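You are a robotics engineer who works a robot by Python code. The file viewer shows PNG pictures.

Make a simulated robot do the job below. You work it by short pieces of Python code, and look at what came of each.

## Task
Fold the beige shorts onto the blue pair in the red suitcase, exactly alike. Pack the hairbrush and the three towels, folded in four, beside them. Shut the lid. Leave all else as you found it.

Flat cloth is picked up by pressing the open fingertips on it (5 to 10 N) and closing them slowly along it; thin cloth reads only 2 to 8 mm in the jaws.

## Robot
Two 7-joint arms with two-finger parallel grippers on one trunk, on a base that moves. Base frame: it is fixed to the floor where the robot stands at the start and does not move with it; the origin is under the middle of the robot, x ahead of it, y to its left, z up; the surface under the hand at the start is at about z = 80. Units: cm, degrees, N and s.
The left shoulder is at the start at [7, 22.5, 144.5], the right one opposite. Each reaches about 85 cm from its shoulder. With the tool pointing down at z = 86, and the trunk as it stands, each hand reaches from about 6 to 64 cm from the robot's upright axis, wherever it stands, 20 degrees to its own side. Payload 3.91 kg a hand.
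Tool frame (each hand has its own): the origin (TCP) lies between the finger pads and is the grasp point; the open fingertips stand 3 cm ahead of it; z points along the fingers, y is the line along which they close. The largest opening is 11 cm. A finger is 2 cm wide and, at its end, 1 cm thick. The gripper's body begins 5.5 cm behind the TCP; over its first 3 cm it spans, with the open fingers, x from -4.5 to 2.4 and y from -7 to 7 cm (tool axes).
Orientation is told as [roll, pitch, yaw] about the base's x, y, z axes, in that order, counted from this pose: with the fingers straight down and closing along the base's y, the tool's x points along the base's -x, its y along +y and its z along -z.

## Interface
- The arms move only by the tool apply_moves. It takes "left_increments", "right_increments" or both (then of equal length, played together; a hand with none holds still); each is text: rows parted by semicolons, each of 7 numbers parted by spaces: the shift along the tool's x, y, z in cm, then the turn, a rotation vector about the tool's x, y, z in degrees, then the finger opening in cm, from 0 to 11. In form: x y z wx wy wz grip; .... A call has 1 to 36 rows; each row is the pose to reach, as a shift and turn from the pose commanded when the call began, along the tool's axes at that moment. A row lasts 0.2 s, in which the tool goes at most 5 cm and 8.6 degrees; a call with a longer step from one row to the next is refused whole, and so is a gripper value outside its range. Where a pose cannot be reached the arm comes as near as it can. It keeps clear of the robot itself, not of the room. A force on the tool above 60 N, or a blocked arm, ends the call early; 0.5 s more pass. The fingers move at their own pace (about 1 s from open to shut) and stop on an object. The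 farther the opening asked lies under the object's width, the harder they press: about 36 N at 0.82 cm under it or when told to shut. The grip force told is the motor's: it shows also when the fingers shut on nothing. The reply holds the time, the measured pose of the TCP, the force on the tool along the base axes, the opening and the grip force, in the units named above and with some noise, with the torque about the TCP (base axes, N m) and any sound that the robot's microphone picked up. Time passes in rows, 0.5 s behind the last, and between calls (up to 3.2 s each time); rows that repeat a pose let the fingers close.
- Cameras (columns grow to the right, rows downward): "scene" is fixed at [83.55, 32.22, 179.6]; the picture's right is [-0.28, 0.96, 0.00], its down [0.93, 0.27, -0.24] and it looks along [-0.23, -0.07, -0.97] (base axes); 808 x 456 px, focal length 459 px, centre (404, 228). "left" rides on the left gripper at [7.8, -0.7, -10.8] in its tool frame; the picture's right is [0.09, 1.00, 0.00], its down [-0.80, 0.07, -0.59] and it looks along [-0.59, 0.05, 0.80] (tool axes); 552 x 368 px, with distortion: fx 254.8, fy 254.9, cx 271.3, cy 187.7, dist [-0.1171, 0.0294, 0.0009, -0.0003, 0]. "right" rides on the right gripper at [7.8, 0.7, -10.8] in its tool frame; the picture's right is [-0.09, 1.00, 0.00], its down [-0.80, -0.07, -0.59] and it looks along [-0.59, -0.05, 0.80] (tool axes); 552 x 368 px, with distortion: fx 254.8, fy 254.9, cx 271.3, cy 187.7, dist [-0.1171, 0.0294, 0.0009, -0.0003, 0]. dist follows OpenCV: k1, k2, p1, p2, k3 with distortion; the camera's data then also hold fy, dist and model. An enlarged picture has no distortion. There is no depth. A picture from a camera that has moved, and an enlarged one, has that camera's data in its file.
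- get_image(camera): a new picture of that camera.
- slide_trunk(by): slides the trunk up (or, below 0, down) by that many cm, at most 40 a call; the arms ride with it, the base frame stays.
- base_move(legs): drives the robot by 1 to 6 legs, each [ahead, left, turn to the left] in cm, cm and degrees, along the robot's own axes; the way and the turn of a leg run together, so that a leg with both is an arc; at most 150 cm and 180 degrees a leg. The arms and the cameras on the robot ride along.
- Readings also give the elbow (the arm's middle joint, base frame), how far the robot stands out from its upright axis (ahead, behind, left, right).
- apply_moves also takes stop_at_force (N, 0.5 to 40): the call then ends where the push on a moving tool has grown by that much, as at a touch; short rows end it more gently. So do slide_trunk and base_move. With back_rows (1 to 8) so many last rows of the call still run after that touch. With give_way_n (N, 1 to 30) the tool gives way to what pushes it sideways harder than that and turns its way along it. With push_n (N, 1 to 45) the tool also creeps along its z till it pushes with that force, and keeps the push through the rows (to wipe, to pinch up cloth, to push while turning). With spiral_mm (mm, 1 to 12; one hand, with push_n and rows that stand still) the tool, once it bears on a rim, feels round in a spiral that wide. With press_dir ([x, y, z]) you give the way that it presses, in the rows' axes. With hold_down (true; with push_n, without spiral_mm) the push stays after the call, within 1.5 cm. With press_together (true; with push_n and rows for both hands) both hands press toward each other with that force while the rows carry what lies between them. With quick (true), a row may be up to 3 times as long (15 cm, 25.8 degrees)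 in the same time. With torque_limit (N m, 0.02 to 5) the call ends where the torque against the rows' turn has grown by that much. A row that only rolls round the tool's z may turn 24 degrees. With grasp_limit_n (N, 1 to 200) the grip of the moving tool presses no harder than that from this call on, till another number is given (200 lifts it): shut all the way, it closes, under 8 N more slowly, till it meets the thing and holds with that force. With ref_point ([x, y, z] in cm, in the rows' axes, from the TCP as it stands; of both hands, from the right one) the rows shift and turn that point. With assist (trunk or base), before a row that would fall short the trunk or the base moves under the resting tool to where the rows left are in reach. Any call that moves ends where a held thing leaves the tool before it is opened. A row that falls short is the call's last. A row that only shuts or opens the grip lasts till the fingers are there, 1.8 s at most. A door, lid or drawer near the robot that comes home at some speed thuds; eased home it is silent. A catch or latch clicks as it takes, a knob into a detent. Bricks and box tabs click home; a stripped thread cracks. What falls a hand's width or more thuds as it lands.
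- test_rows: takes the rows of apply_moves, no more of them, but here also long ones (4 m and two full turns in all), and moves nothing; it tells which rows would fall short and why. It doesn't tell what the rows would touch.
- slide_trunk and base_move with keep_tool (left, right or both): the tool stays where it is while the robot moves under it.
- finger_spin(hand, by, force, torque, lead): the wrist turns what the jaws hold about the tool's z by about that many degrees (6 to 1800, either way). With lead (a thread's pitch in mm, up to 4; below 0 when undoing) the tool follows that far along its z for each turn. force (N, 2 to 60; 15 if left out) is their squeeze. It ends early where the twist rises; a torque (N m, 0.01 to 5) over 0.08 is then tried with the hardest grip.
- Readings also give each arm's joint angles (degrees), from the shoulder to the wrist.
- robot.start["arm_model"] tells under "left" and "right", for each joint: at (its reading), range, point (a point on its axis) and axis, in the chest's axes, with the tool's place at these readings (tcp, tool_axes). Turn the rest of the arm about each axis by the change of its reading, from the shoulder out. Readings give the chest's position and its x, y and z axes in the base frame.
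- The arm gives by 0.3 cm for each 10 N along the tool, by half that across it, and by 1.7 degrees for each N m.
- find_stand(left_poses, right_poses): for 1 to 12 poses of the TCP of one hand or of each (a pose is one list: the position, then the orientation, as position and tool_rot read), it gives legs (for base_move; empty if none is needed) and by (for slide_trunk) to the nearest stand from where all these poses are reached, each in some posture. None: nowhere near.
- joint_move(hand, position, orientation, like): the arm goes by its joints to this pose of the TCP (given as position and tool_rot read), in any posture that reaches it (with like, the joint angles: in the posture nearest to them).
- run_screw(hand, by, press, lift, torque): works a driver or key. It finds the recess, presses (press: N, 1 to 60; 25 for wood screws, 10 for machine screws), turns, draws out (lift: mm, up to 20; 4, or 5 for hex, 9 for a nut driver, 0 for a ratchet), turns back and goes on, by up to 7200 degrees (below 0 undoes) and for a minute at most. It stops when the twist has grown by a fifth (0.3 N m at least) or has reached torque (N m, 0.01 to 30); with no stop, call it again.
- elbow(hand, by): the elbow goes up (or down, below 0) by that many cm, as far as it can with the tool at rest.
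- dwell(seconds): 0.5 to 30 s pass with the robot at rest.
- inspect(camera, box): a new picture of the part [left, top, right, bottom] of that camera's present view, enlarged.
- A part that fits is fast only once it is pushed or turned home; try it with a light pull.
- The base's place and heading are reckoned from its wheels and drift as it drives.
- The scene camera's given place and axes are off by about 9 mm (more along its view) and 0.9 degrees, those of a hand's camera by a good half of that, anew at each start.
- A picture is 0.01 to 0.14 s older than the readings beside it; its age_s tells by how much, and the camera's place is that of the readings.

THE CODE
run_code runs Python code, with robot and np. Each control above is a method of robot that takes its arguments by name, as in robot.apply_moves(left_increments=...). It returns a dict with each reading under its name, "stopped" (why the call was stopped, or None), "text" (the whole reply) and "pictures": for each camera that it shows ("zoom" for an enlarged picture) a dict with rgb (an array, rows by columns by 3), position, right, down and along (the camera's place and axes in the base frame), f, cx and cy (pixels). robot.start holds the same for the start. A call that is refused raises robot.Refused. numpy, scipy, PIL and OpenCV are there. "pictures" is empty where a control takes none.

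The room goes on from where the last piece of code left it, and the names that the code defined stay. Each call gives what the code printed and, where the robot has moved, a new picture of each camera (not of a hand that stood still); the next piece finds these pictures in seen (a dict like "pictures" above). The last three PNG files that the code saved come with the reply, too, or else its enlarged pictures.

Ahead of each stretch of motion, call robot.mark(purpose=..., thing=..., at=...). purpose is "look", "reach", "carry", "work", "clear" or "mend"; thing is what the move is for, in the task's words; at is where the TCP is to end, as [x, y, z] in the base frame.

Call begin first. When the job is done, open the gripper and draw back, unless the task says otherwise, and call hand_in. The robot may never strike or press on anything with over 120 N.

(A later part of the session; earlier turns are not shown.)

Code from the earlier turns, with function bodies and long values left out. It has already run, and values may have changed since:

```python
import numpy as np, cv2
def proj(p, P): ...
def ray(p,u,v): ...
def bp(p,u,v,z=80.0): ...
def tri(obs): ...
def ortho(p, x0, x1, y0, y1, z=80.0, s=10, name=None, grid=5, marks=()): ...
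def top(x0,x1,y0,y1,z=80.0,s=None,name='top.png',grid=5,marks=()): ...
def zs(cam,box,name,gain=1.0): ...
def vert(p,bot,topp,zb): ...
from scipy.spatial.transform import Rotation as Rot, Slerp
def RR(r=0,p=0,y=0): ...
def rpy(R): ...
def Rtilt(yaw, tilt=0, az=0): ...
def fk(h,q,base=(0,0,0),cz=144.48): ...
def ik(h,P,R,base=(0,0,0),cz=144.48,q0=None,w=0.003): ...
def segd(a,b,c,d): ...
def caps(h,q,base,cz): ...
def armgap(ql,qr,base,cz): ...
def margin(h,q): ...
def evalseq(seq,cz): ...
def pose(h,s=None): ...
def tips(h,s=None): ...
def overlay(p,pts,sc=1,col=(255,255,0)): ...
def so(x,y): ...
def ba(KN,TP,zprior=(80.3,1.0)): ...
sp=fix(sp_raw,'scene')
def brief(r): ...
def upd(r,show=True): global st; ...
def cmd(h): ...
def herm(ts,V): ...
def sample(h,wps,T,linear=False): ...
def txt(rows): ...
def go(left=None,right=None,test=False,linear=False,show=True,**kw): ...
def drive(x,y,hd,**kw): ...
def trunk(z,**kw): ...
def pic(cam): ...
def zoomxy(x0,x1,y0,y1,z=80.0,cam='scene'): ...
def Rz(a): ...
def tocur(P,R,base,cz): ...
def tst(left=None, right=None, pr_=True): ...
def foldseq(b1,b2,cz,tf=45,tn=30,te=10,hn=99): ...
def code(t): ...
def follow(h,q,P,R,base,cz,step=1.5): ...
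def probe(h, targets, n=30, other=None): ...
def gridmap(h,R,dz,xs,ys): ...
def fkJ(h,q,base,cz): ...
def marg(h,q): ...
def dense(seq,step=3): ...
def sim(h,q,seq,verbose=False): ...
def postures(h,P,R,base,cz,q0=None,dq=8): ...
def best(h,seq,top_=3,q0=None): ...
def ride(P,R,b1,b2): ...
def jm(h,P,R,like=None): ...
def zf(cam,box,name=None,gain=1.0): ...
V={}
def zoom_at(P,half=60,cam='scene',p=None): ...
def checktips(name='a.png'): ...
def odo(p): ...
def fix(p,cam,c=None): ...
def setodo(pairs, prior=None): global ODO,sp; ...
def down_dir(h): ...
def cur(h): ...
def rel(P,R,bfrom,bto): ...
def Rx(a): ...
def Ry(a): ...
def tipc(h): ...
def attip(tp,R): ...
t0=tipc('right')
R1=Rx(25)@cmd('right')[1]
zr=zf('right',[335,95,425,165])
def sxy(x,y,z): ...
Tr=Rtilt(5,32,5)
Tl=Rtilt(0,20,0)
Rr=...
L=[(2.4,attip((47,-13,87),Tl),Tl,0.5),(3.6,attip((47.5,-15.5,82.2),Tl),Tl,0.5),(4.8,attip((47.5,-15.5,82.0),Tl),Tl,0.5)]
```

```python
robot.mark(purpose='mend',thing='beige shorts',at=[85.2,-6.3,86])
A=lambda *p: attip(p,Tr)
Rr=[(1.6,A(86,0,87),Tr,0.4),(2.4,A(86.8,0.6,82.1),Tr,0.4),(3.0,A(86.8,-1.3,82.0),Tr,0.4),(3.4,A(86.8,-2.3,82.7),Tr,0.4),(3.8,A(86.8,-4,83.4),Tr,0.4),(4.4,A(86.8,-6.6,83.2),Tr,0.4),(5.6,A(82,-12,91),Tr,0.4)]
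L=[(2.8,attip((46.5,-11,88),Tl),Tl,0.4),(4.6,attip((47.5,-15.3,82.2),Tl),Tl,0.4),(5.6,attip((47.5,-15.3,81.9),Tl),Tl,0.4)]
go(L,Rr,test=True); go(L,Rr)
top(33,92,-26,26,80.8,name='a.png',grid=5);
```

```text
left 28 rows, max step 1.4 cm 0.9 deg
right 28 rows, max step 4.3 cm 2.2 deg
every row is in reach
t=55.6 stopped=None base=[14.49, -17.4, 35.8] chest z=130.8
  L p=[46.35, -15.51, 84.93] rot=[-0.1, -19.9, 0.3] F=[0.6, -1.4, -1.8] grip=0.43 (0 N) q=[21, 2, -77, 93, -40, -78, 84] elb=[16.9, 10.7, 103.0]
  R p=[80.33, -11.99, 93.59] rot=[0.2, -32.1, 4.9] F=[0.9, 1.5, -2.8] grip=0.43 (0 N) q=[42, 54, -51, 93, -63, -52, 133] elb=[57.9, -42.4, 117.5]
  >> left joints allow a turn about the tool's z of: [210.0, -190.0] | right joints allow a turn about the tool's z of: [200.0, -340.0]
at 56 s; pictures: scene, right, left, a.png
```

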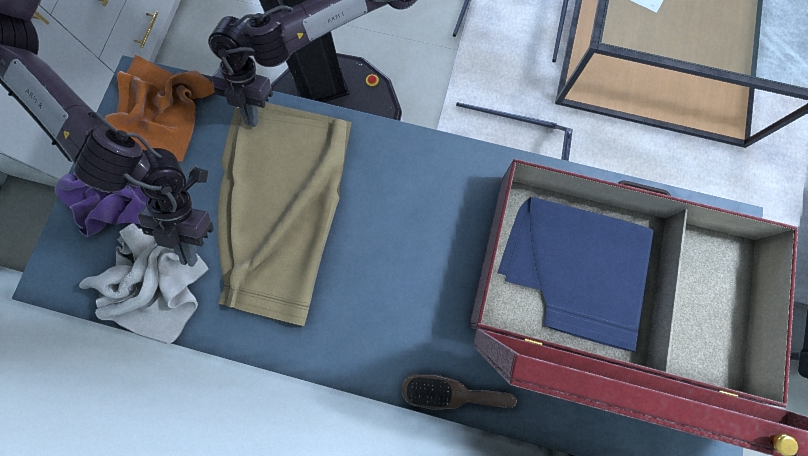

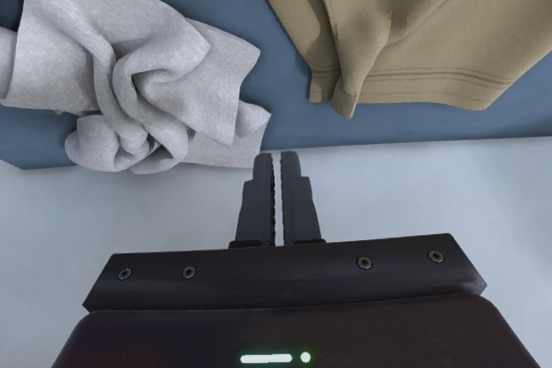

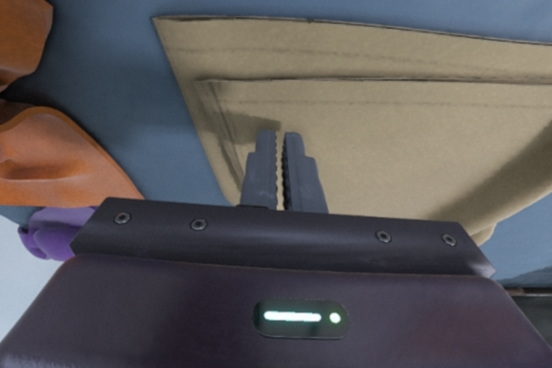

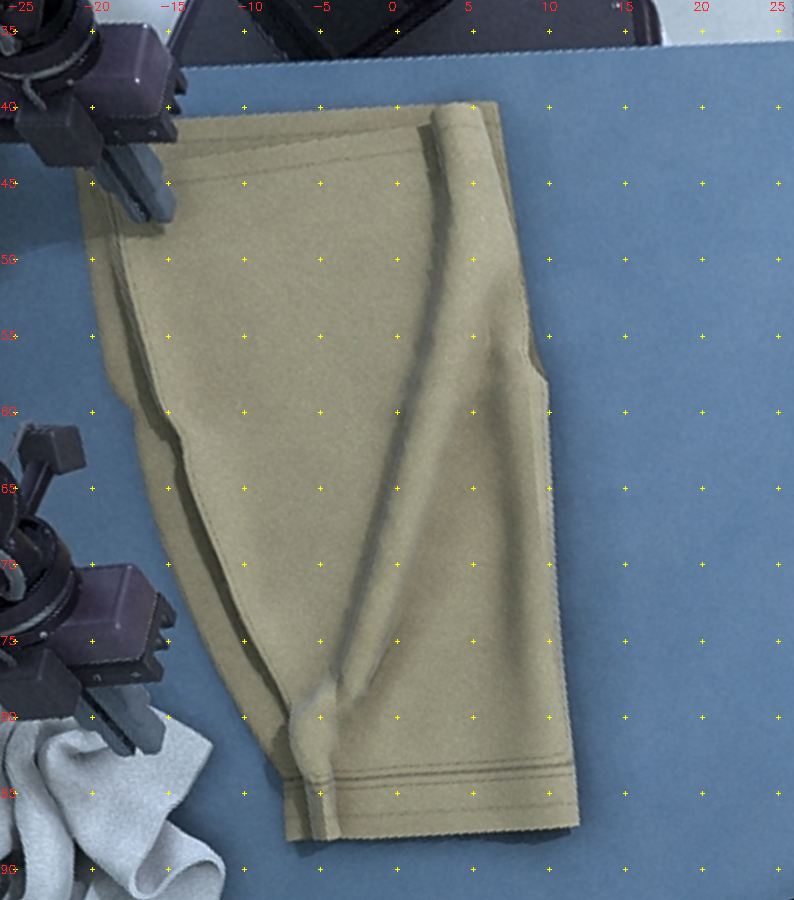

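```python
robot.mark(purpose='mend',thing='beige shorts',at=[44.1,-17.8,83.6])
go(left=[(1.4,None,None,0.4)],push_n=3,press_dir=down_dir('left'))
P,R=cmd('left')
go(left=[(1.6,P+[-2.3,-2.2,0],None,0.4)],push_n=3,press_dir=down_dir('left'))
top(33,92,-26,26,80.8,name='a.png',grid=5);
```

```text
t=57.3 stopped=None base=[14.49, -17.4, 35.8] chest z=130.8
  L p=[46.33, -15.51, 83.69] rot=[-0.1, -19.9, 0.2] F=[-1.2, -2.6, -0.3] grip=0.43 (0 N) q=[23, 2, -80, 91, -38, -76, 84] elb=[17.3, 11.2, 103.3]
  R p=[80.33, -11.98, 93.58] rot=[0.2, -32.1, 4.9] F=[0.8, 1.5, -2.9] grip=0.43 (0 N) q=[42, 54, -51, 93, -63, -52, 133] elb=[57.9, -42.4, 117.5]
  >> left joints allow a turn about the tool's z of: [190.0, -180.0]
t=59.2 stopped=None base=[14.49, -17.4, 35.8] chest z=130.8
  L p=[44.12, -17.62, 83.57] rot=[-0.1, -20.1, 0.3] F=[3.4, 1.0, 3.0] grip=0.43 (0 N) q=[22, 2, -85, 93, -35, -78, 86] elb=[17.1, 10.9, 103.1]
  R p=[80.34, -11.99, 93.58] rot=[0.2, -32.1, 4.9] F=[0.8, 1.5, -2.9] grip=0.43 (0 N) q=[42, 54, -51, 93, -63, -52, 133] elb=[57.9, -42.4, 117.5]
  >> left joints allow a turn about the tool's z of: [170.0, -180.0]
at 59 s; pictures: scene, left, a.png
```

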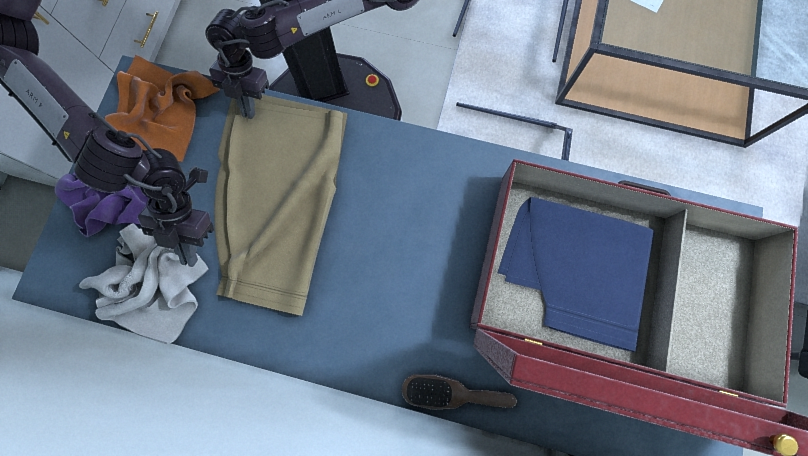

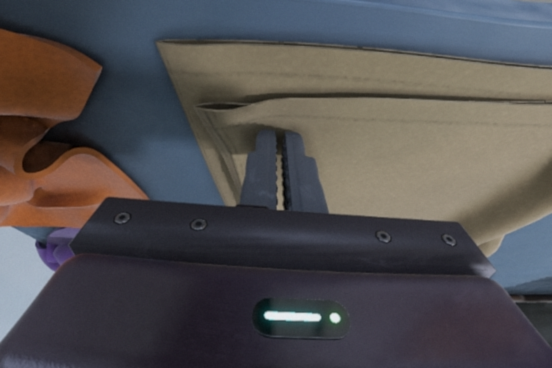

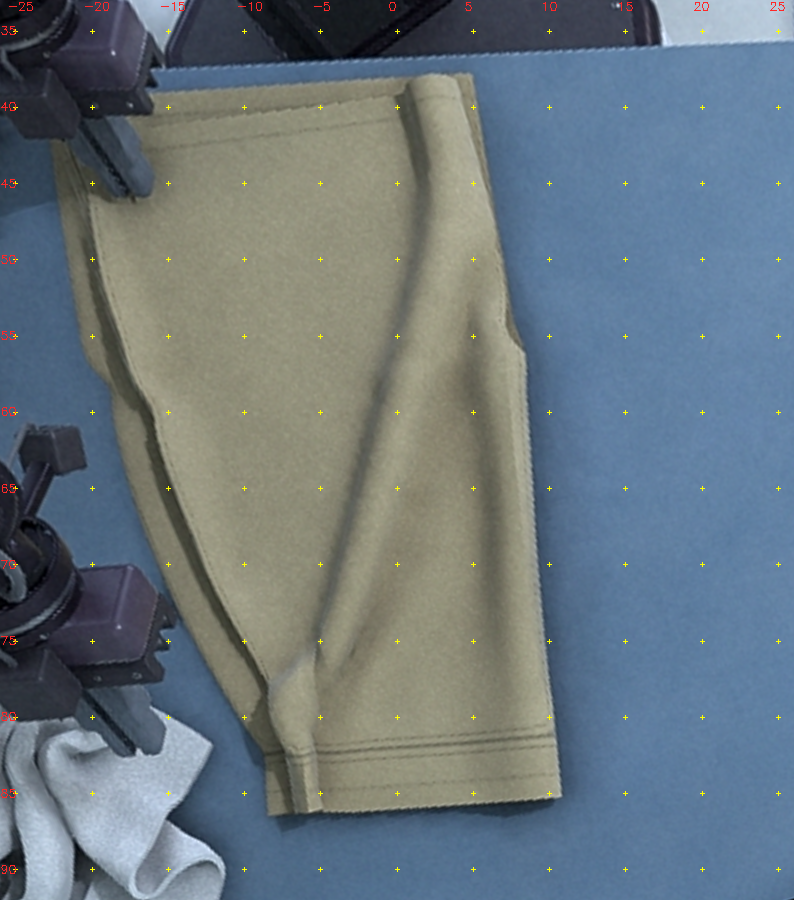

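```python
zl=zf('left',[140,20,340,190],'a.png',1.4); top(36,56,-27,-7,80.8,name='b.png',grid=2); zr=zf('right',[280,30,400,140],'c.png',1.3);
```

```text
at 59 s; pictures: a.png, b.png, c.png
```

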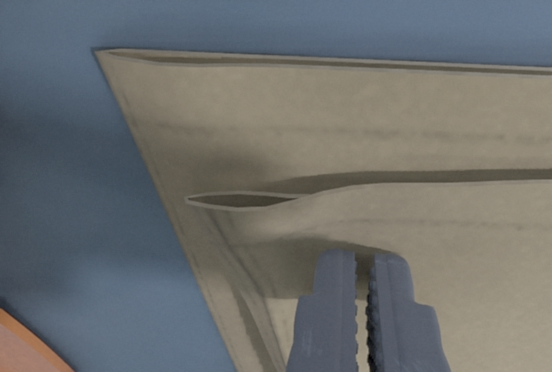

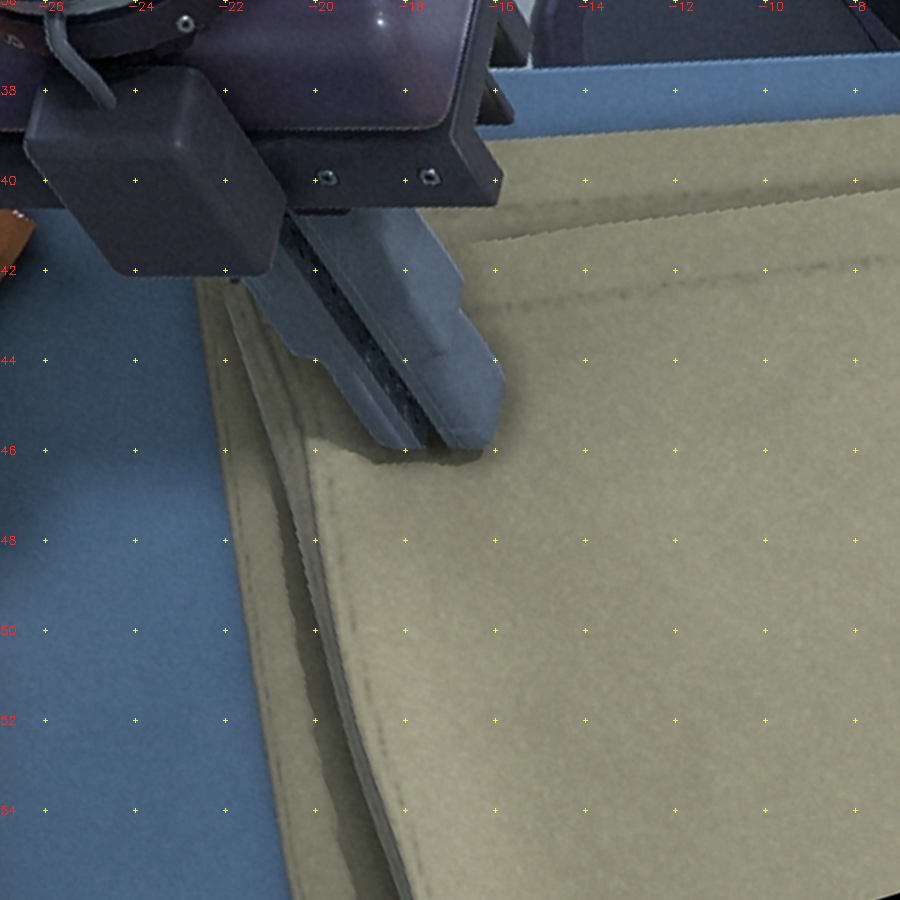

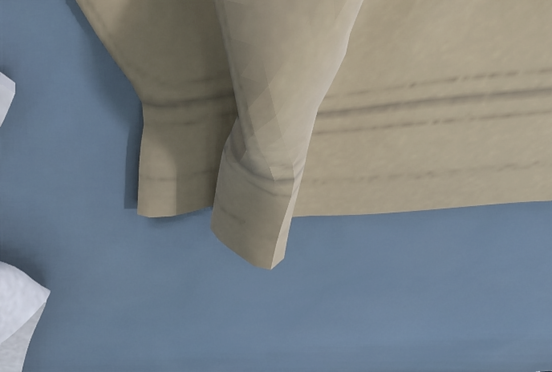

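```python
print(tri([(zr,275,267),sxy(86.0,-5.2,80.8)]), tri([(zr,212,225),sxy(86.2,-6.7,80.8)]), tri([(zr,139,215),sxy(86.45,-8.4,80.8)]))
def corner(p,R):   # TCP for the fingertips' lowest edge at p
    x=R[:,0]; s=1 if x[2]<0 else -1
    return np.array(p,float)-3*R[:,2]-(s*x if abs(x[2])>0.08 else 0)
robot.mark(purpose='mend',thing='beige shorts',at=corner((43.7,-18.9,80.75),Tl).round(1).tolist())
Tl=Rtilt(5,20,5)
L=[(0.8,corner((44.2,-17.8,83.5),Tl),Tl,0.4),(1.8,corner((43.7,-18.9,83.5),Tl),Tl,4.4),(3.0,corner((43.7,-18.9,80.8),Tl),Tl,4.4)]
Rr=[(1.8,corner((84.2,-5.9,85.5),Tr),Tr,4.0),(3.0,corner((84.2,-5.9,81.3),Tr),Tr,4.0)]
go(L,Rr,test=True); go(L,Rr)
zf('left',[140,40,380,200],'a.png',1.4); zf('right',[180,80,400,220],'b.png',1.3);
```

```text
(array([86.15406267, -4.76406401, 82.79875808]), [np.float64(0.37115782016626336), np.float64(0.37115782016626897)]) (array([86.25714868, -6.64264454, 81.23676978]), [np.float64(0.12843818685511868), np.float64(0.12843818685514763)]) (array([86.55500496, -8.72702921, 80.43311593]), [np.float64(0.18524441286795043), np.float64(0.18524441286795593)])
left 15 rows, max step 1.1 cm 1.6 deg
right 15 rows, max step 1.3 cm 0.0 deg
every row is in reach
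t=62.6 stopped=None base=[14.49, -17.4, 35.8] chest z=130.7
  L p=[43.49, -18.99, 83.83] rot=[0.0, -19.9, 4.7] F=[0.6, -1.6, 0.3] grip=4.43 (0 N) q=[21, 0, -86, 92, -31, -81, 89] elb=[17.3, 9.7, 102.9]
  R p=[83.38, -5.82, 84.38] rot=[0.2, -32.0, 4.8] F=[0.7, 1.2, -2.4] grip=4.03 (0 N) q=[46, 39, -63, 69, -40, -49, 117] elb=[58.3, -35.0, 114.4]
  >> left joints allow a turn about the tool's z of: [130.0, -170.0] | right joints allow a turn about the tool's z of: [160.0, -340.0]
at 63 s; pictures: scene, right, left, a.png, b.png
```

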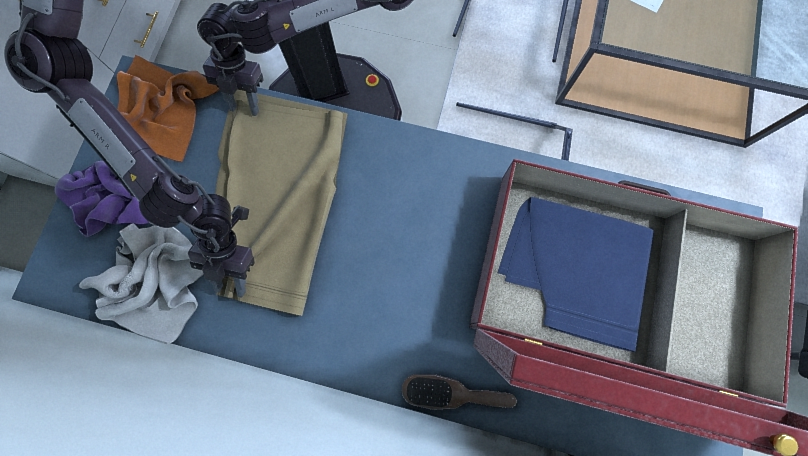

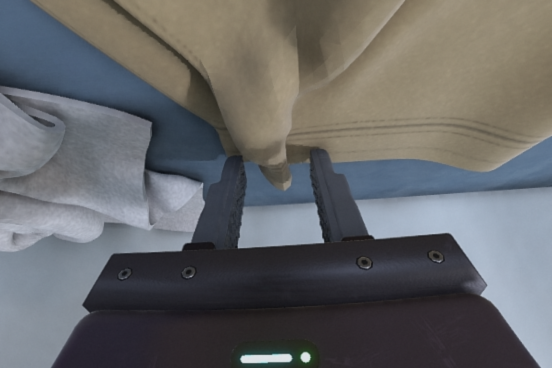

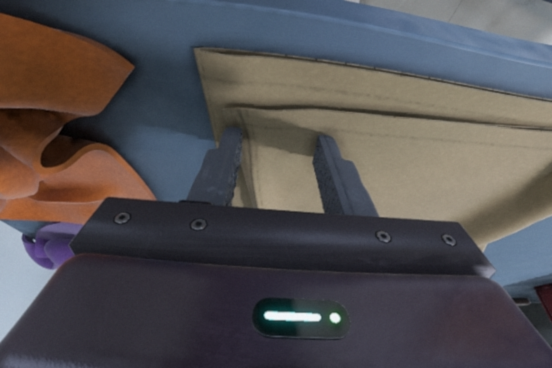

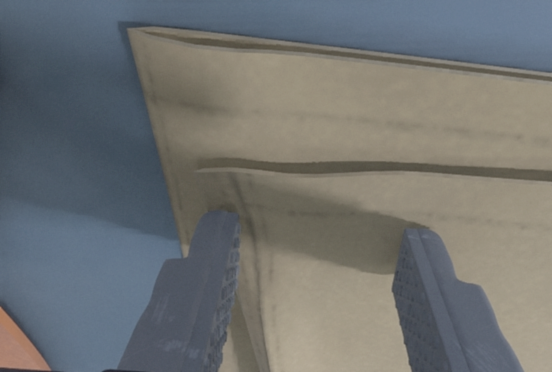

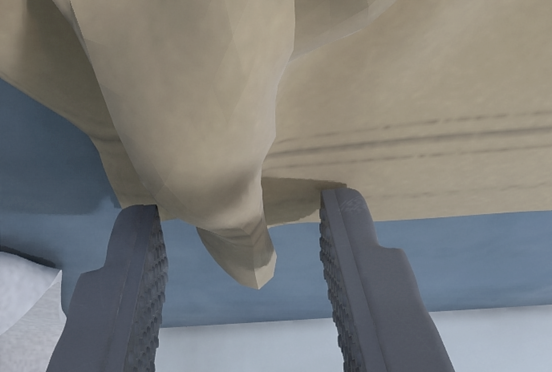

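```python
zl=zf('left',[140,40,380,200])
for n,uv,z in (('upper corner',(197,170),80.7),('seam',(233,175),80.8),('lower corner',(128,28),80.2),('lower edge',(181,255),80.2),('upper edge far',(262,370),81.2),('upper hem',(550,180),80.7),('lower hem',(550,72),80.2)): print(n,bp(zl,*uv,z).round(2))
print(tips('left').round(2))
```

```text
upper corner [ 42.34 -22.41  80.7 ]
seam [ 42.23 -21.52  80.8 ]
lower corner [ 39.41 -23.91  80.2 ]
lower edge [ 46.13 -22.96  80.2 ]
upper edge far [ 50.77 -19.88  81.2 ]
upper hem [ 40.92 -13.88  80.7 ]
lower hem [ 38.66 -15.06  80.2 ]
[[ 45.63 -21.04  81.35]
 [ 43.75 -21.19  80.67]
 [ 43.83 -22.19  80.67]
 [ 45.71 -22.03  81.35]
 [ 45.26 -16.62  81.35]
 [ 43.39 -16.78  80.67]
 [ 43.31 -15.78  80.67]
 [ 45.18 -15.63  81.35]]
at 63 s; pictures: 446_zoom.png
```

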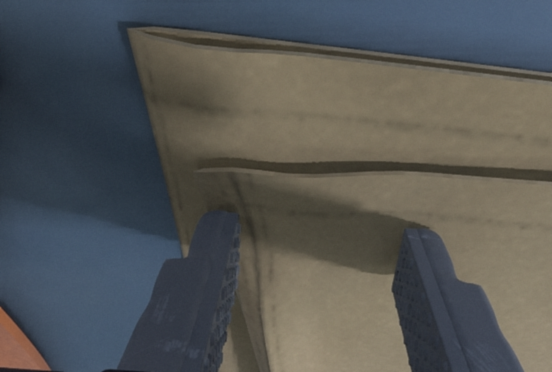

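```python
Tl2=Rx(-3)@Tl
L=[(0.6,corner((43.7,-19.6,81.6),Tl),Tl,4.0),(1.0,corner((43.8,-20.5,81.4),Tl2),Tl2,4.0),(1.6,corner((43.8,-20.5,80.68),Tl2),Tl2,4.0)]
go(L)
w=[(0.2,None,None,2.8),(0.4,None,None,1.6),(0.6,None,None,0)]
go(w,w)
zf('left',[140,40,380,200],'a.png',1.4); zf('right',[180,80,400,220],'b.png',1.3);
```

```text
t=64.6 stopped=None base=[14.49, -17.4, 35.8] chest z=130.7
  L p=[43.63, -20.45, 83.78] rot=[-2.8, -19.6, 5.7] F=[0.9, -1.4, 1.5] grip=4.10 (0 N) q=[21, -1, -86, 91, -30, -79, 89] elb=[17.4, 9.2, 102.8]
  R p=[83.39, -5.83, 84.4] rot=[0.2, -32.0, 4.8] F=[0.7, 1.2, -2.3] grip=4.03 (0 N) q=[46, 39, -63, 69, -40, -49, 117] elb=[58.3, -35.0, 114.4]
  >> left joints allow a turn about the tool's z of: [120.0, -170.0]
t=79.7 stopped=None base=[14.49, -17.4, 35.8] chest z=130.7
  L p=[43.62, -20.37, 83.73] rot=[-3.3, -19.5, 5.8] F=[2.3, -1.2, 0.9] grip=0.40 (13 N) q=[21, -1, -86, 91, -30, -79, 88] elb=[17.2, 9.2, 102.8]
  R p=[83.42, -5.83, 84.38] rot=[0.0, -32.1, 4.9] F=[1.0, 1.2, -3.4] grip=0.29 (35 N) q=[46, 39, -63, 69, -40, -49, 116] elb=[58.3, -35.0, 114.4]
  >> left joints allow a turn about the tool's z of: [120.0, -170.0] | right joints allow a turn about the tool's z of: [160.0, -340.0]
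at 80 s; pictures: scene, right, left, a.png, b.png
```

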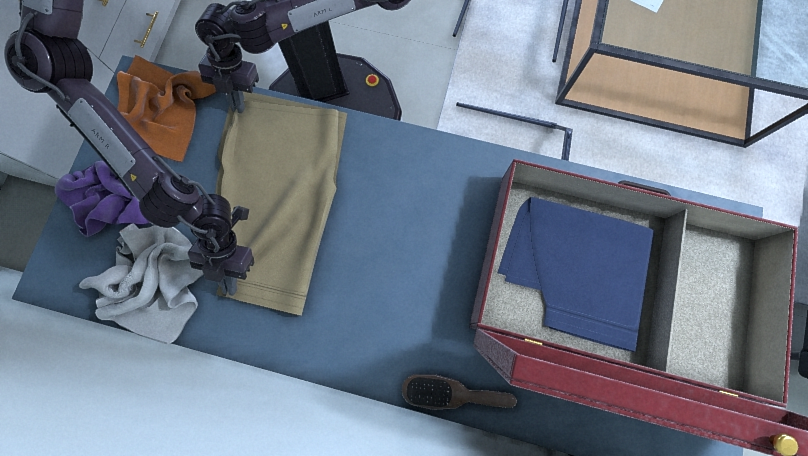

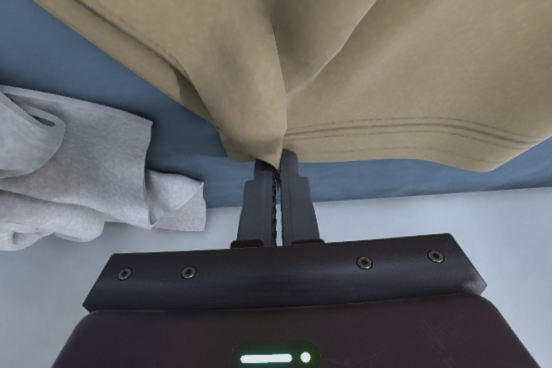

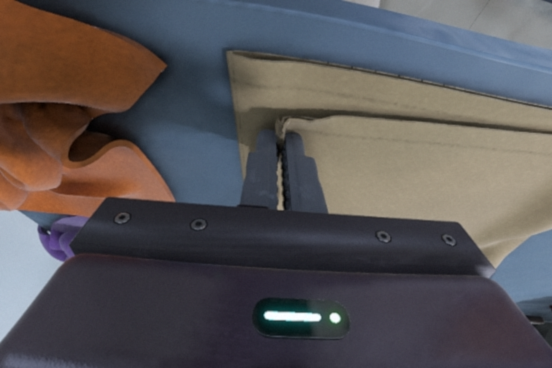

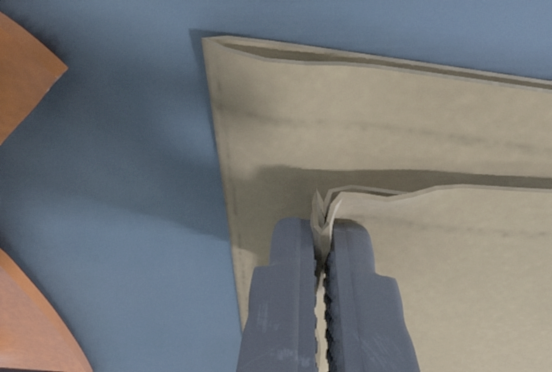

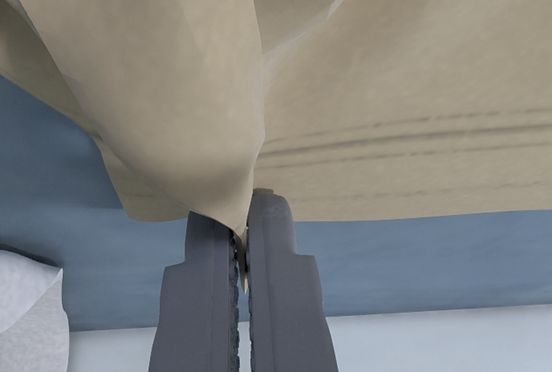

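```python
top(33,92,-26,26,80.6,name='a.png',grid=5); zl=zf('left',[140,40,380,200])
for n,uv,z in (('upper hem at pinch',(345,188),80.6),('lower corner',(203,38),80.2),('lower edge',(232,245),80.2),('upper hem',(550,188),80.7),('lower hem',(550,83),80.2)): print(n,bp(zl,*uv,z).round(2))
```

```text
upper hem at pinch [ 42.27 -20.25  80.6 ]
lower corner [ 39.5  -23.96  80.2 ]
lower edge [ 45.52 -23.    80.2 ]
upper hem [ 41.   -15.51  80.7 ]
lower hem [ 38.86 -16.64  80.2 ]
at 80 s; pictures: a.png
```

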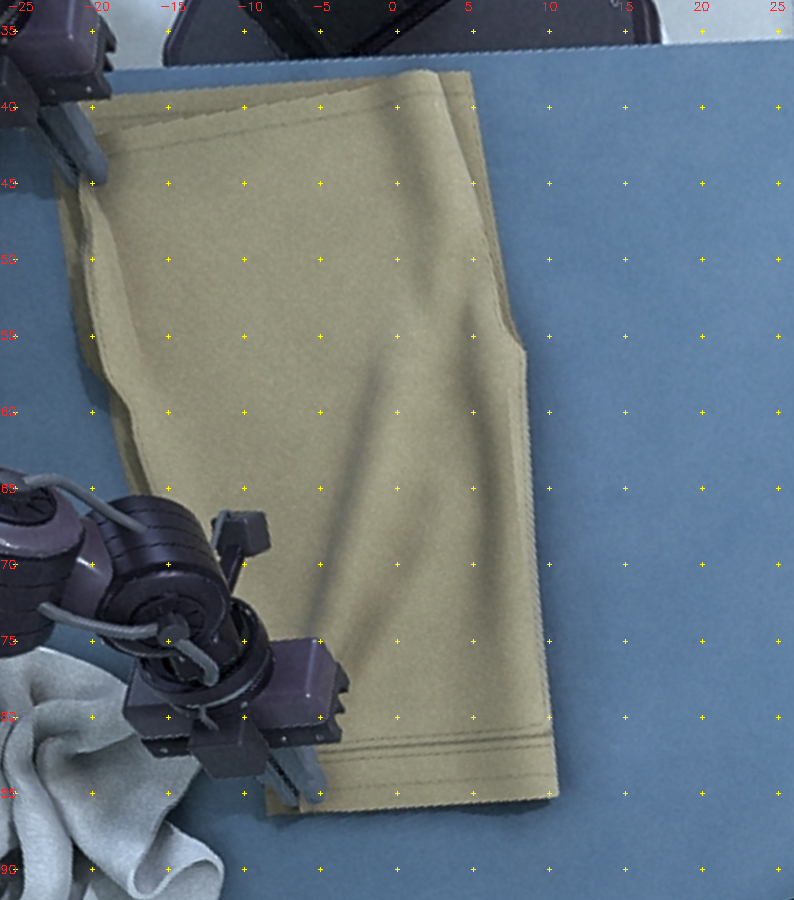

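```python
robot.mark(purpose='mend',thing='beige shorts',at=[41,-19.8,84.2])
Tr2=Rx(18)@Tr; Tl3=Rx(8)@Tl
tr0=tipc('right'); tl0=tipc('left')
L=[(0.8,attip(tl0+[-0.5,0.3,2.2],Tl),Tl,0),(1.8,attip(tl0+[-2.6,0.8,2.2],Tl3),Tl3,0),(2.6,attip(tl0+[-2.7,0.4,0.6],Tl3),Tl3,0)]
Rr=[(0.8,attip(tr0+[0,0.1,1.3],Tr),Tr,0),(1.8,attip(tr0+[0.1,0,1.3],Tr2),Tr2,0),(2.6,attip(tr0+[0.1,-0.3,0.2],Tr2),Tr2,0)]
go(L,Rr,test=True)
```

```text
left 13 rows, max step 0.8 cm 2.1 deg
right 13 rows, max step 0.4 cm 5.3 deg
every row is in reach
at 80 s; pictures: scene
```

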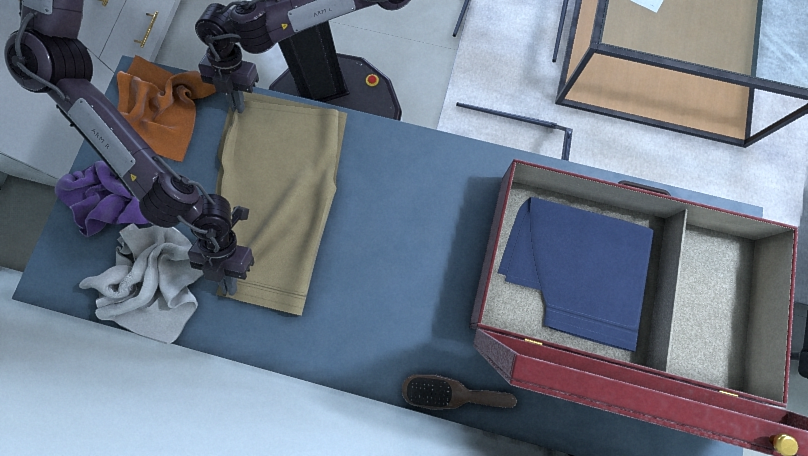

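```python
go(L,Rr)
top(33,92,-26,26,80.6,name='a.png',grid=5); zf('left',[140,40,380,200],'b.png',1.4); zf('right',[120,20,450,240],'c.png',1.3);
```

```text
t=82.8 stopped=None base=[14.49, -17.4, 35.8] chest z=130.8
  L p=[40.94, -20.54, 84.31] rot=[8.4, -20.5, 1.9] F=[2.2, 0.9, -1.3] grip=0.40 (12 N) q=[21, -4, -93, 91, -29, -91, 91] elb=[18.2, 8.0, 103.1]
  R p=[83.53, -6.92, 84.44] rot=[21.1, -31.8, -6.2] F=[1.0, 0.5, -3.3] grip=0.29 (35 N) q=[39, 48, -62, 77, -25, -33, 118] elb=[57.1, -40.5, 114.9]
  >> left joints allow a turn about the tool's z of: [20.0, -130.0] | right joints allow a turn about the tool's z of: [130.0, -340.0]
at 83 s; pictures: scene, right, left, a.png, b.png, c.png
```

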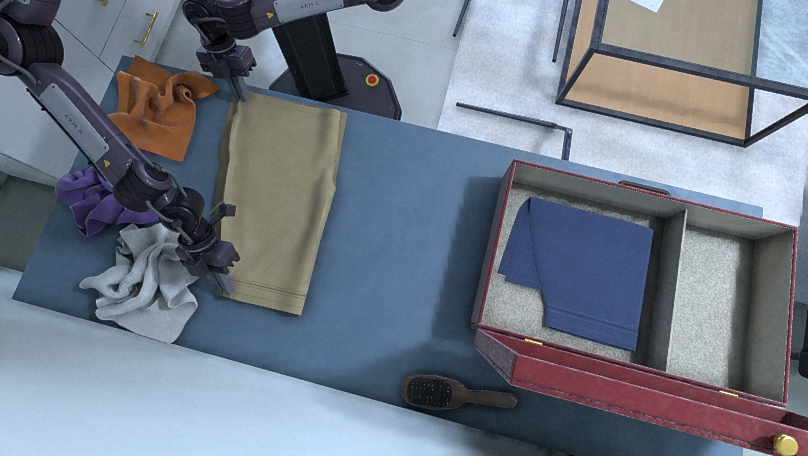

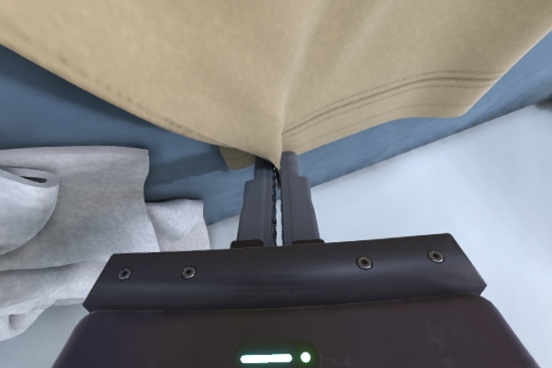

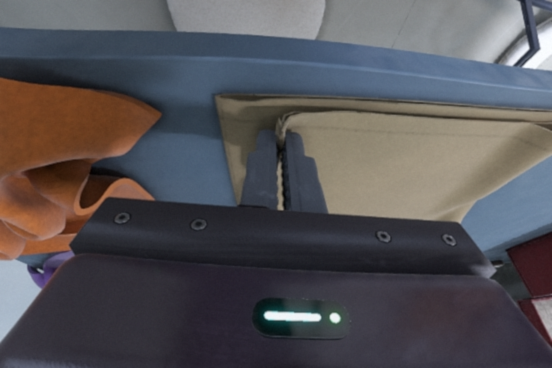

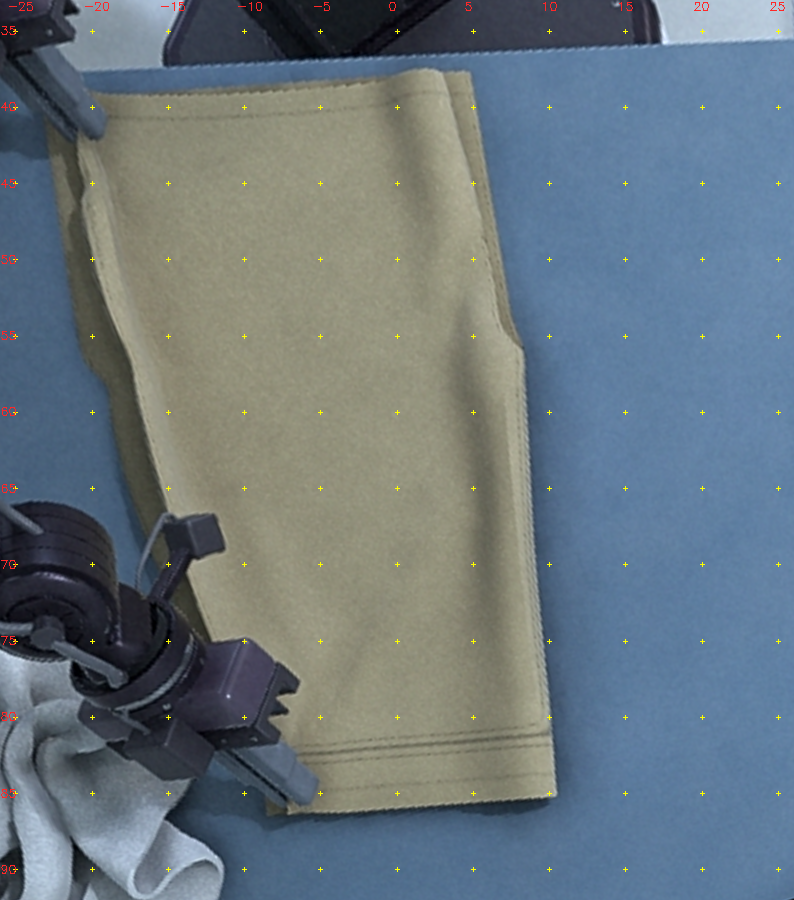

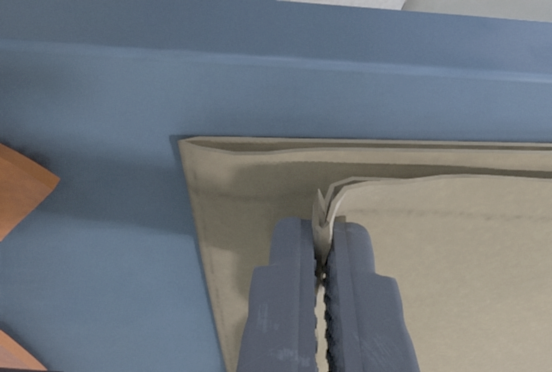

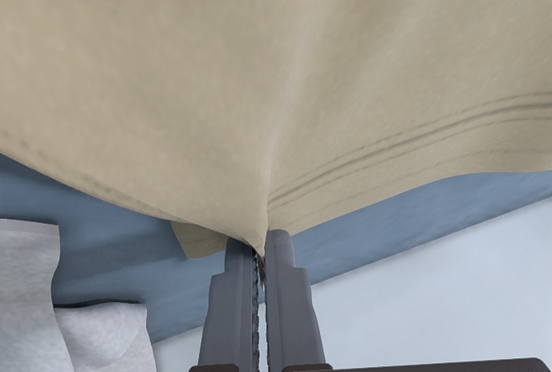

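```python
robot.mark(purpose='clear',thing='beige shorts',at=[42,-6,95])
tr0=tipc('right'); tl0=tipc('left')
L=[(0.2,attip(tl0+[0,0,0.1],Tl3),Tl3,5.5),(1.2,attip(tl0+[0,0,0.5],Tl3),Tl3,5.5),(2.0,attip(tl0+[0,0.5,5],Tl),Tl,5.5),(3.4,(41,-6,94.5),Rtilt(3,28,3),5)]
Rr=[(0.2,attip(tr0+[0,0,0.1],Tr2),Tr2,5),(1.2,attip(tr0+[0,0,0.8],Tr2),Tr2,5),(2.0,attip(tr0+[-0.5,-1.5,5.5],Tr2),Tr2,5),(3.4,(76,-17,97),Rtilt(5,28,5),5)]
go(L,Rr,test=True); go(L,Rr)
top(33,92,-26,26,80.6,name='a.png',grid=5); zf('right',[270,20,500,190],'b.png',1.3); zf('left',[40,0,450,200],'c.png',1.3);
```

```text
left 17 rows, max step 2.9 cm 2.7 deg
right 17 rows, max step 2.5 cm 4.0 deg
left hand would fall short: row 13, 16, 17 (row 13: the arm would meet the robot's body; short by 2.7 cm and 2.0 degrees; another posture of the arm reaches the last pose; with assist the robot looks for a place from which the rows are in reach)
t=87.0 stopped=None base=[14.49, -17.4, 35.8] chest z=130.8
  L p=[40.92, -16.4, 91.32] rot=[0.2, -21.6, 4.1] F=[0.1, -0.8, -1.9] grip=5.22 (0 N) q=[13, 5, -76, 110, -38, -94, 84] elb=[12.4, 9.6, 101.6]
  R p=[79.98, -12.29, 93.83] rot=[12.7, -31.0, -1.7] F=[1.9, 1.3, -3.3] grip=4.97 (0 N) q=[40, 62, -54, 98, -50, -41, 134] elb=[57.2, -46.0, 119.7]
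  >> left hand out of reach, approached as far as the arm can: row 13 (row 13: the arm would meet the robot's body; short by 2.6 cm and 1.0 degrees) | left joints allow a turn about the tool's z of: [80.0, -170.0] | right joints allow a turn about the tool's z of: [160.0, -330.0]
at 87 s; pictures: scene, right, left, a.png, b.png, c.png
```

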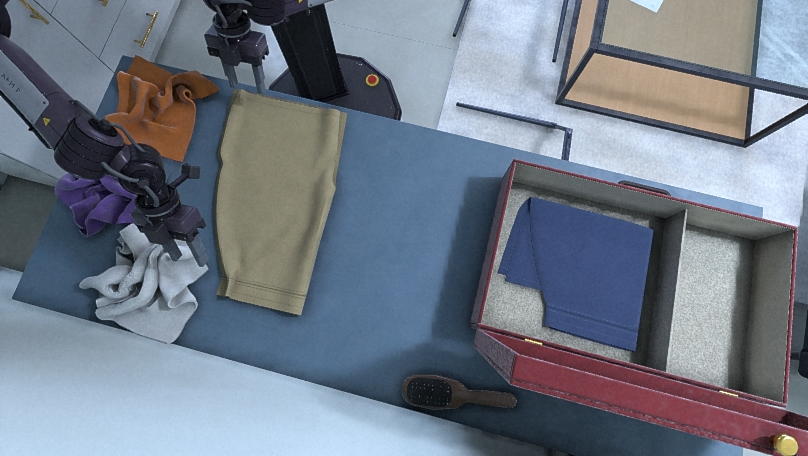

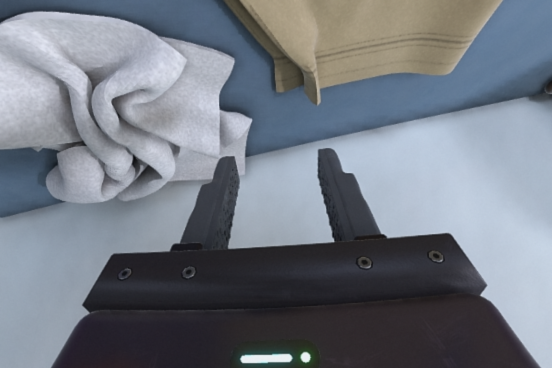

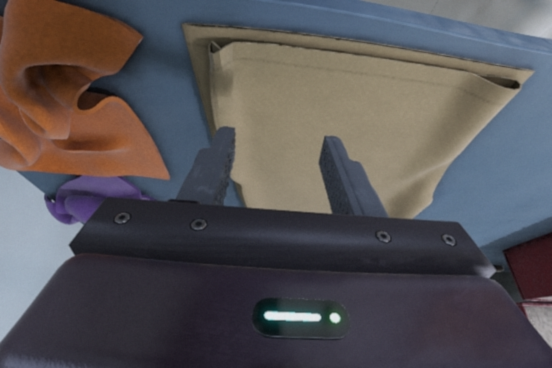

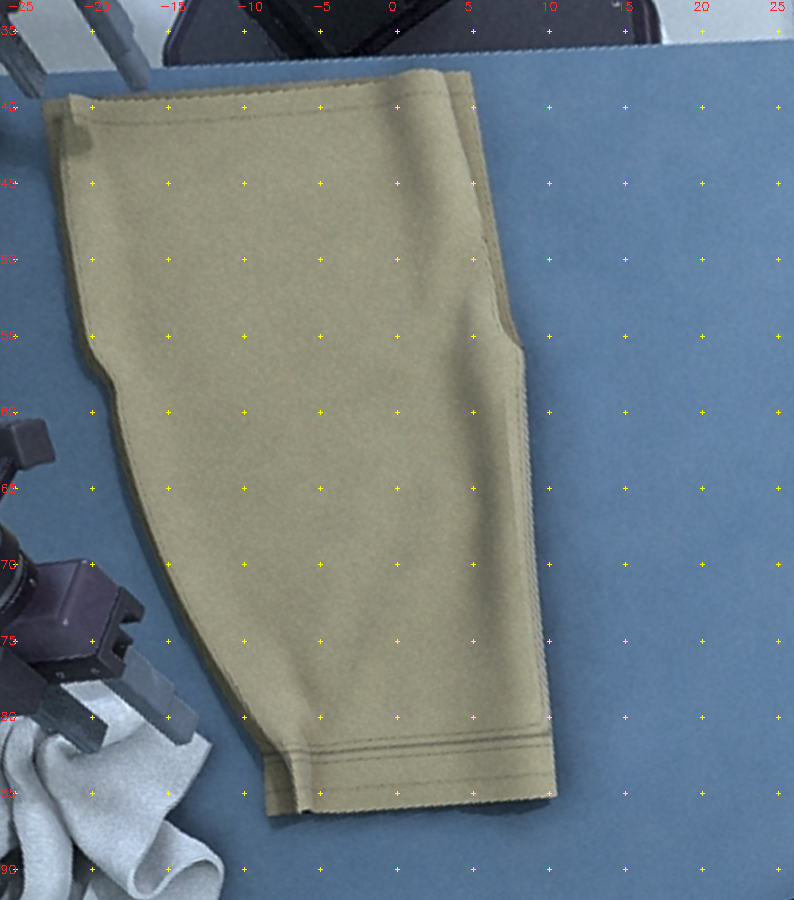

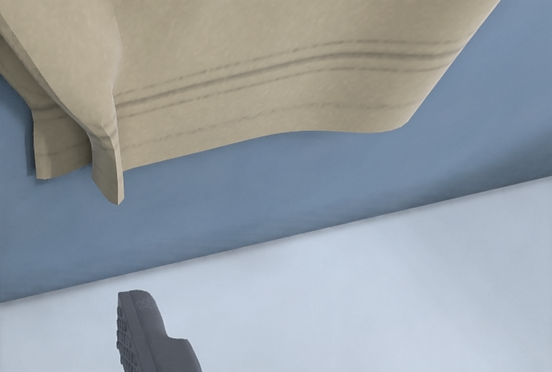

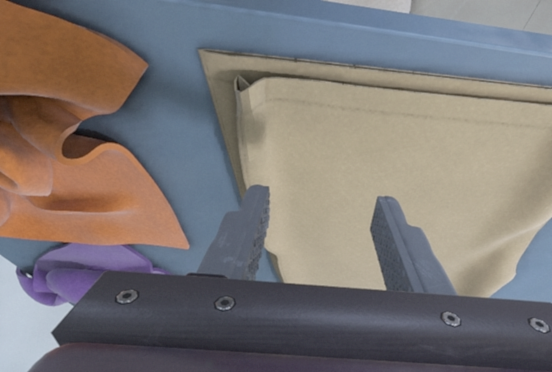

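```python
def tgo(left=None,right=None,**kw):
    # run only if the rows test clear
    T_=max(w[-1][0] for w in (left,right) if w); a={}
    for h,w in (('left',left),('right',right)):
        if w: a[h+'_increments']=txt(sample(h,w,T_,kw.get('linear',False))[0])
    t=robot.test_rows(**a)['text']
    if 'every row' not in t: raise RuntimeError(t)
    return go(left,right,**kw)
b3=(10,-8,0); CZ=144.4; Q0={}
for h,yaw,x,y in (('left',-86,58.1,6.3),('right',94,59.6,-16.2)):
    more=[((x,y,90),Rtilt(yaw)),((x,y,83.5),Rtilt(yaw)),((x,y,100),Rtilt(yaw,10,0)),((x,y,124),Rtilt(yaw,35,0)),((x+12,y,124),Rtilt(yaw,35,0)),((x+12,y,110),Rtilt(yaw,30,0)),((x-2,y,97),Rtilt(yaw,15,0)),((x-11,y,87),Rtilt(yaw,5,0)),((x-9,y,102),Rtilt(yaw,5,0))]
    seq=[(p,r,b3,CZ) for p,r in more]
    Q0[h]=best(h,seq,4); sim(h,Q0[h],seq,True)
```

```text
left (14.1, 'j5', '18/46') [  75.   19. -126.   70.  -47.   -0.   60.]
   left (12.2, 'j3', '39/46') [  78.   17. -131.   71.  -44.    2.   63.]
   left (10.2, 'j5', '18/46') [  72.   20. -121.   69.  -50.   -3.   56.]
   left (7.6, 'j3', '39/46') [  80.   15. -136.   71.  -41.    4.   67.]
     [58.1  6.3 90. ] [  75.   19. -126.   70.  -47.   -0.   60.] 21 j3 elb [ 45.  22. 136.]
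     [58.1  6.3 83.5] [  66.   12. -129.   54.  -42.    3.   56.] 18 j3 elb [ 44.  19. 131.]
     [ 58.1   6.3 100. ] [  88.   30. -124.   94.  -51.  -13.   67.] 23 j3 elb [ 44.  28. 142.]
     [ 58.1   6.3 124. ] [ 116.   43. -113.  127.  -70.  -23.   86.] 14 j5 elb [ 38.  33. 154.]
     [ 70.1   6.3 124. ] [ 111.   36. -114.  101.  -60.  -17.   68.] 24 j5 elb [ 41.  30. 153.]
     [ 70.1   6.3 110. ] [  96.   30. -120.   91.  -47.  -21.   62.] 27 j3 elb [ 44.  28. 147.]
     [56.1  6.3 97. ] [  84.   31. -126.   97.  -45.  -24.   67.] 21 j3 elb [ 43.  28. 140.]
     [47.1  6.3 87. ] [  70.   26. -130.   91.  -39.  -22.   66.] 17 j3 elb [ 43.  26. 134.]
     [ 49.1   6.3 102. ] [  89.   35. -123.  111.  -57.  -17.   76.] 24 j3 elb [ 42.  30. 143.]
   right (8.3, 'j5', '18/46') [  72.    9. -121.   60.  -52.    0.   52.]
   right (4.4, 'j5', '18/46') [  69.   10. -116.   59.  -55.   -3.   48.]
   right (2.3, 'torso', '0/46') [ 15.  -2. -18.  67. -21. -81. -55.]
   right (1.3, 'torso', '3/46') [ 15.  -2. -18.  67. -15. -82. -61.]
     [ 59.6 -16.2  90. ] [  72.    9. -121.   60.  -52.    0.   52.] 26 j3 elb [ 45. -34. 134.]
     [ 59.6 -16.2  83.5] [  62.    1. -125.   41.  -46.    5.   47.] 16 torso elb [ 43. -29. 129.]
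     [ 59.6 -16.2 100. ] [  84.   20. -117.   86.  -56.  -13.   62.] 28 j5 elb [ 45. -39. 140.]
     [ 59.6 -16.2 124. ] [ 109.   30. -106.  119.  -76.  -23.   83.] 8 j5 elb [ 43. -44. 153.]
     [ 71.6 -16.2 124. ] [ 106.   25. -107.   92.  -65.  -18.   62.] 19 j5 elb [ 44. -42. 151.]
     [ 71.6 -16.2 110. ] [  92.   21. -114.   83.  -52.  -21.   56.] 32 j5 elb [ 46. -39. 145.]
     [ 57.6 -16.2  97. ] [  79.   21. -119.   90.  -51.  -23.   62.] 28 j3 elb [ 45. -40. 138.]
     [ 48.6 -16.2  87. ] [  67.   18. -124.   83.  -45.  -22.   61.] 23 j3 elb [ 43. -38. 132.]
     [ 50.6 -16.2 102. ] [  84.   26. -114.  103.  -64.  -16.   72.] 20 j5 elb [ 45. -42. 141.]
at 87 s; pictures: none, as the robot has not moved
```

```python
robot.mark(purpose='reach',thing='beige shorts',at=[58.1,6.3,90])
trunk(CZ); drive(*b3)
jm('left',(58.1,6.3,91),Rtilt(-86),Q0['left'])
robot.mark(purpose='reach',thing='beige shorts',at=[59.6,-16.2,90])
jm('right',(59.6,-16.2,91),Rtilt(94),Q0['right'])
zl,zr=checktips('a.png')
V['l4']=pic('left'); V['r4']=pic('right')
ortho(V['l4'],35,90,-26,16,80.6,15,'b.png',5); ortho(V['r4'],35,90,-26,16,80.6,15,'c.png',5);
```

```text
t=88.0 stopped=the arm was blocked (arm near the robot's body); the commanded pose is now the measured one base=[14.49, -17.4, 35.8] chest z=131.9
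  L p=[40.98, -16.38, 92.67] rot=[0.1, -21.5, 4.1] F=[0.9, -0.9, -1.9] grip=5.22 (0 N) q=[12, 5, -76, 110, -38, -94, 83] elb=[12.3, 9.5, 102.7]
  R p=[80.12, -12.2, 95.2] rot=[12.7, -31.0, -1.7] F=[-0.6, 0.8, -3.0] grip=4.97 (0 N) q=[41, 62, -55, 98, -50, -41, 134] elb=[57.3, -45.9, 121.0]
  >> stops so far: 1 | stopped: the arm was blocked (arm near the robot's body); the commanded pose is now the measured one
drive took 2.3 s for 10.6 cm
t=90.3 stopped=None base=[9.81, -7.49, -1.7] chest z=131.9
  L p=[31.6, -22.98, 92.64] rot=[0.2, -21.5, -33.5] F=[0.3, -1.0, -1.6] grip=5.22 (0 N) q=[12, 5, -76, 110, -37, -94, 83] elb=[24.7, 15.0, 102.7]
  R p=[65.13, -43.56, 95.17] rot=[12.7, -30.9, -39.2] F=[1.1, 1.2, -3.4] grip=4.97 (0 N) q=[41, 62, -55, 98, -50, -41, 134] elb=[26.5, -56.4, 121.1]
  >> stops so far: 1
t=93.4 stopped=None base=[9.81, -7.49, -1.7] chest z=132.0
  L p=[58.1, 6.32, 91.04] rot=[0.2, -0.2, -86.1] F=[0.1, -2.9, -2.2] grip=5.22 (0 N) q=[88, 33, -115, 93, -64, -3, 65] elb=[44.4, 28.5, 130.3]
  R p=[65.13, -43.5, 95.25] rot=[12.7, -31.0, -39.2] F=[-0.8, -0.6, -2.4] grip=4.97 (0 N) q=[41, 62, -55, 99, -50, -41, 134] elb=[26.4, -56.4, 121.19]
  >> stops so far: 1
t=96.2 stopped=None base=[9.81, -7.49, -1.7] chest z=131.9
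  L p=[58.09, 6.41, 90.97] rot=[0.2, -0.2, -86.2] F=[0.9, -1.6, -2.0] grip=5.22 (0 N) q=[88, 33, -115, 93, -64, -3, 65] elb=[44.4, 28.6, 130.2]
  R p=[59.58, -16.22, 91.02] rot=[0.0, 0.0, 94.0] F=[1.9, 0.3, -2.7] grip=4.97 (0 N) q=[84, 18, -110, 80, -68, -2, 57] elb=[45.0, -38.7, 128.5]
  >> stops so far: 1
at 96 s; pictures: scene, right, left, a.png, b.png, c.png
```

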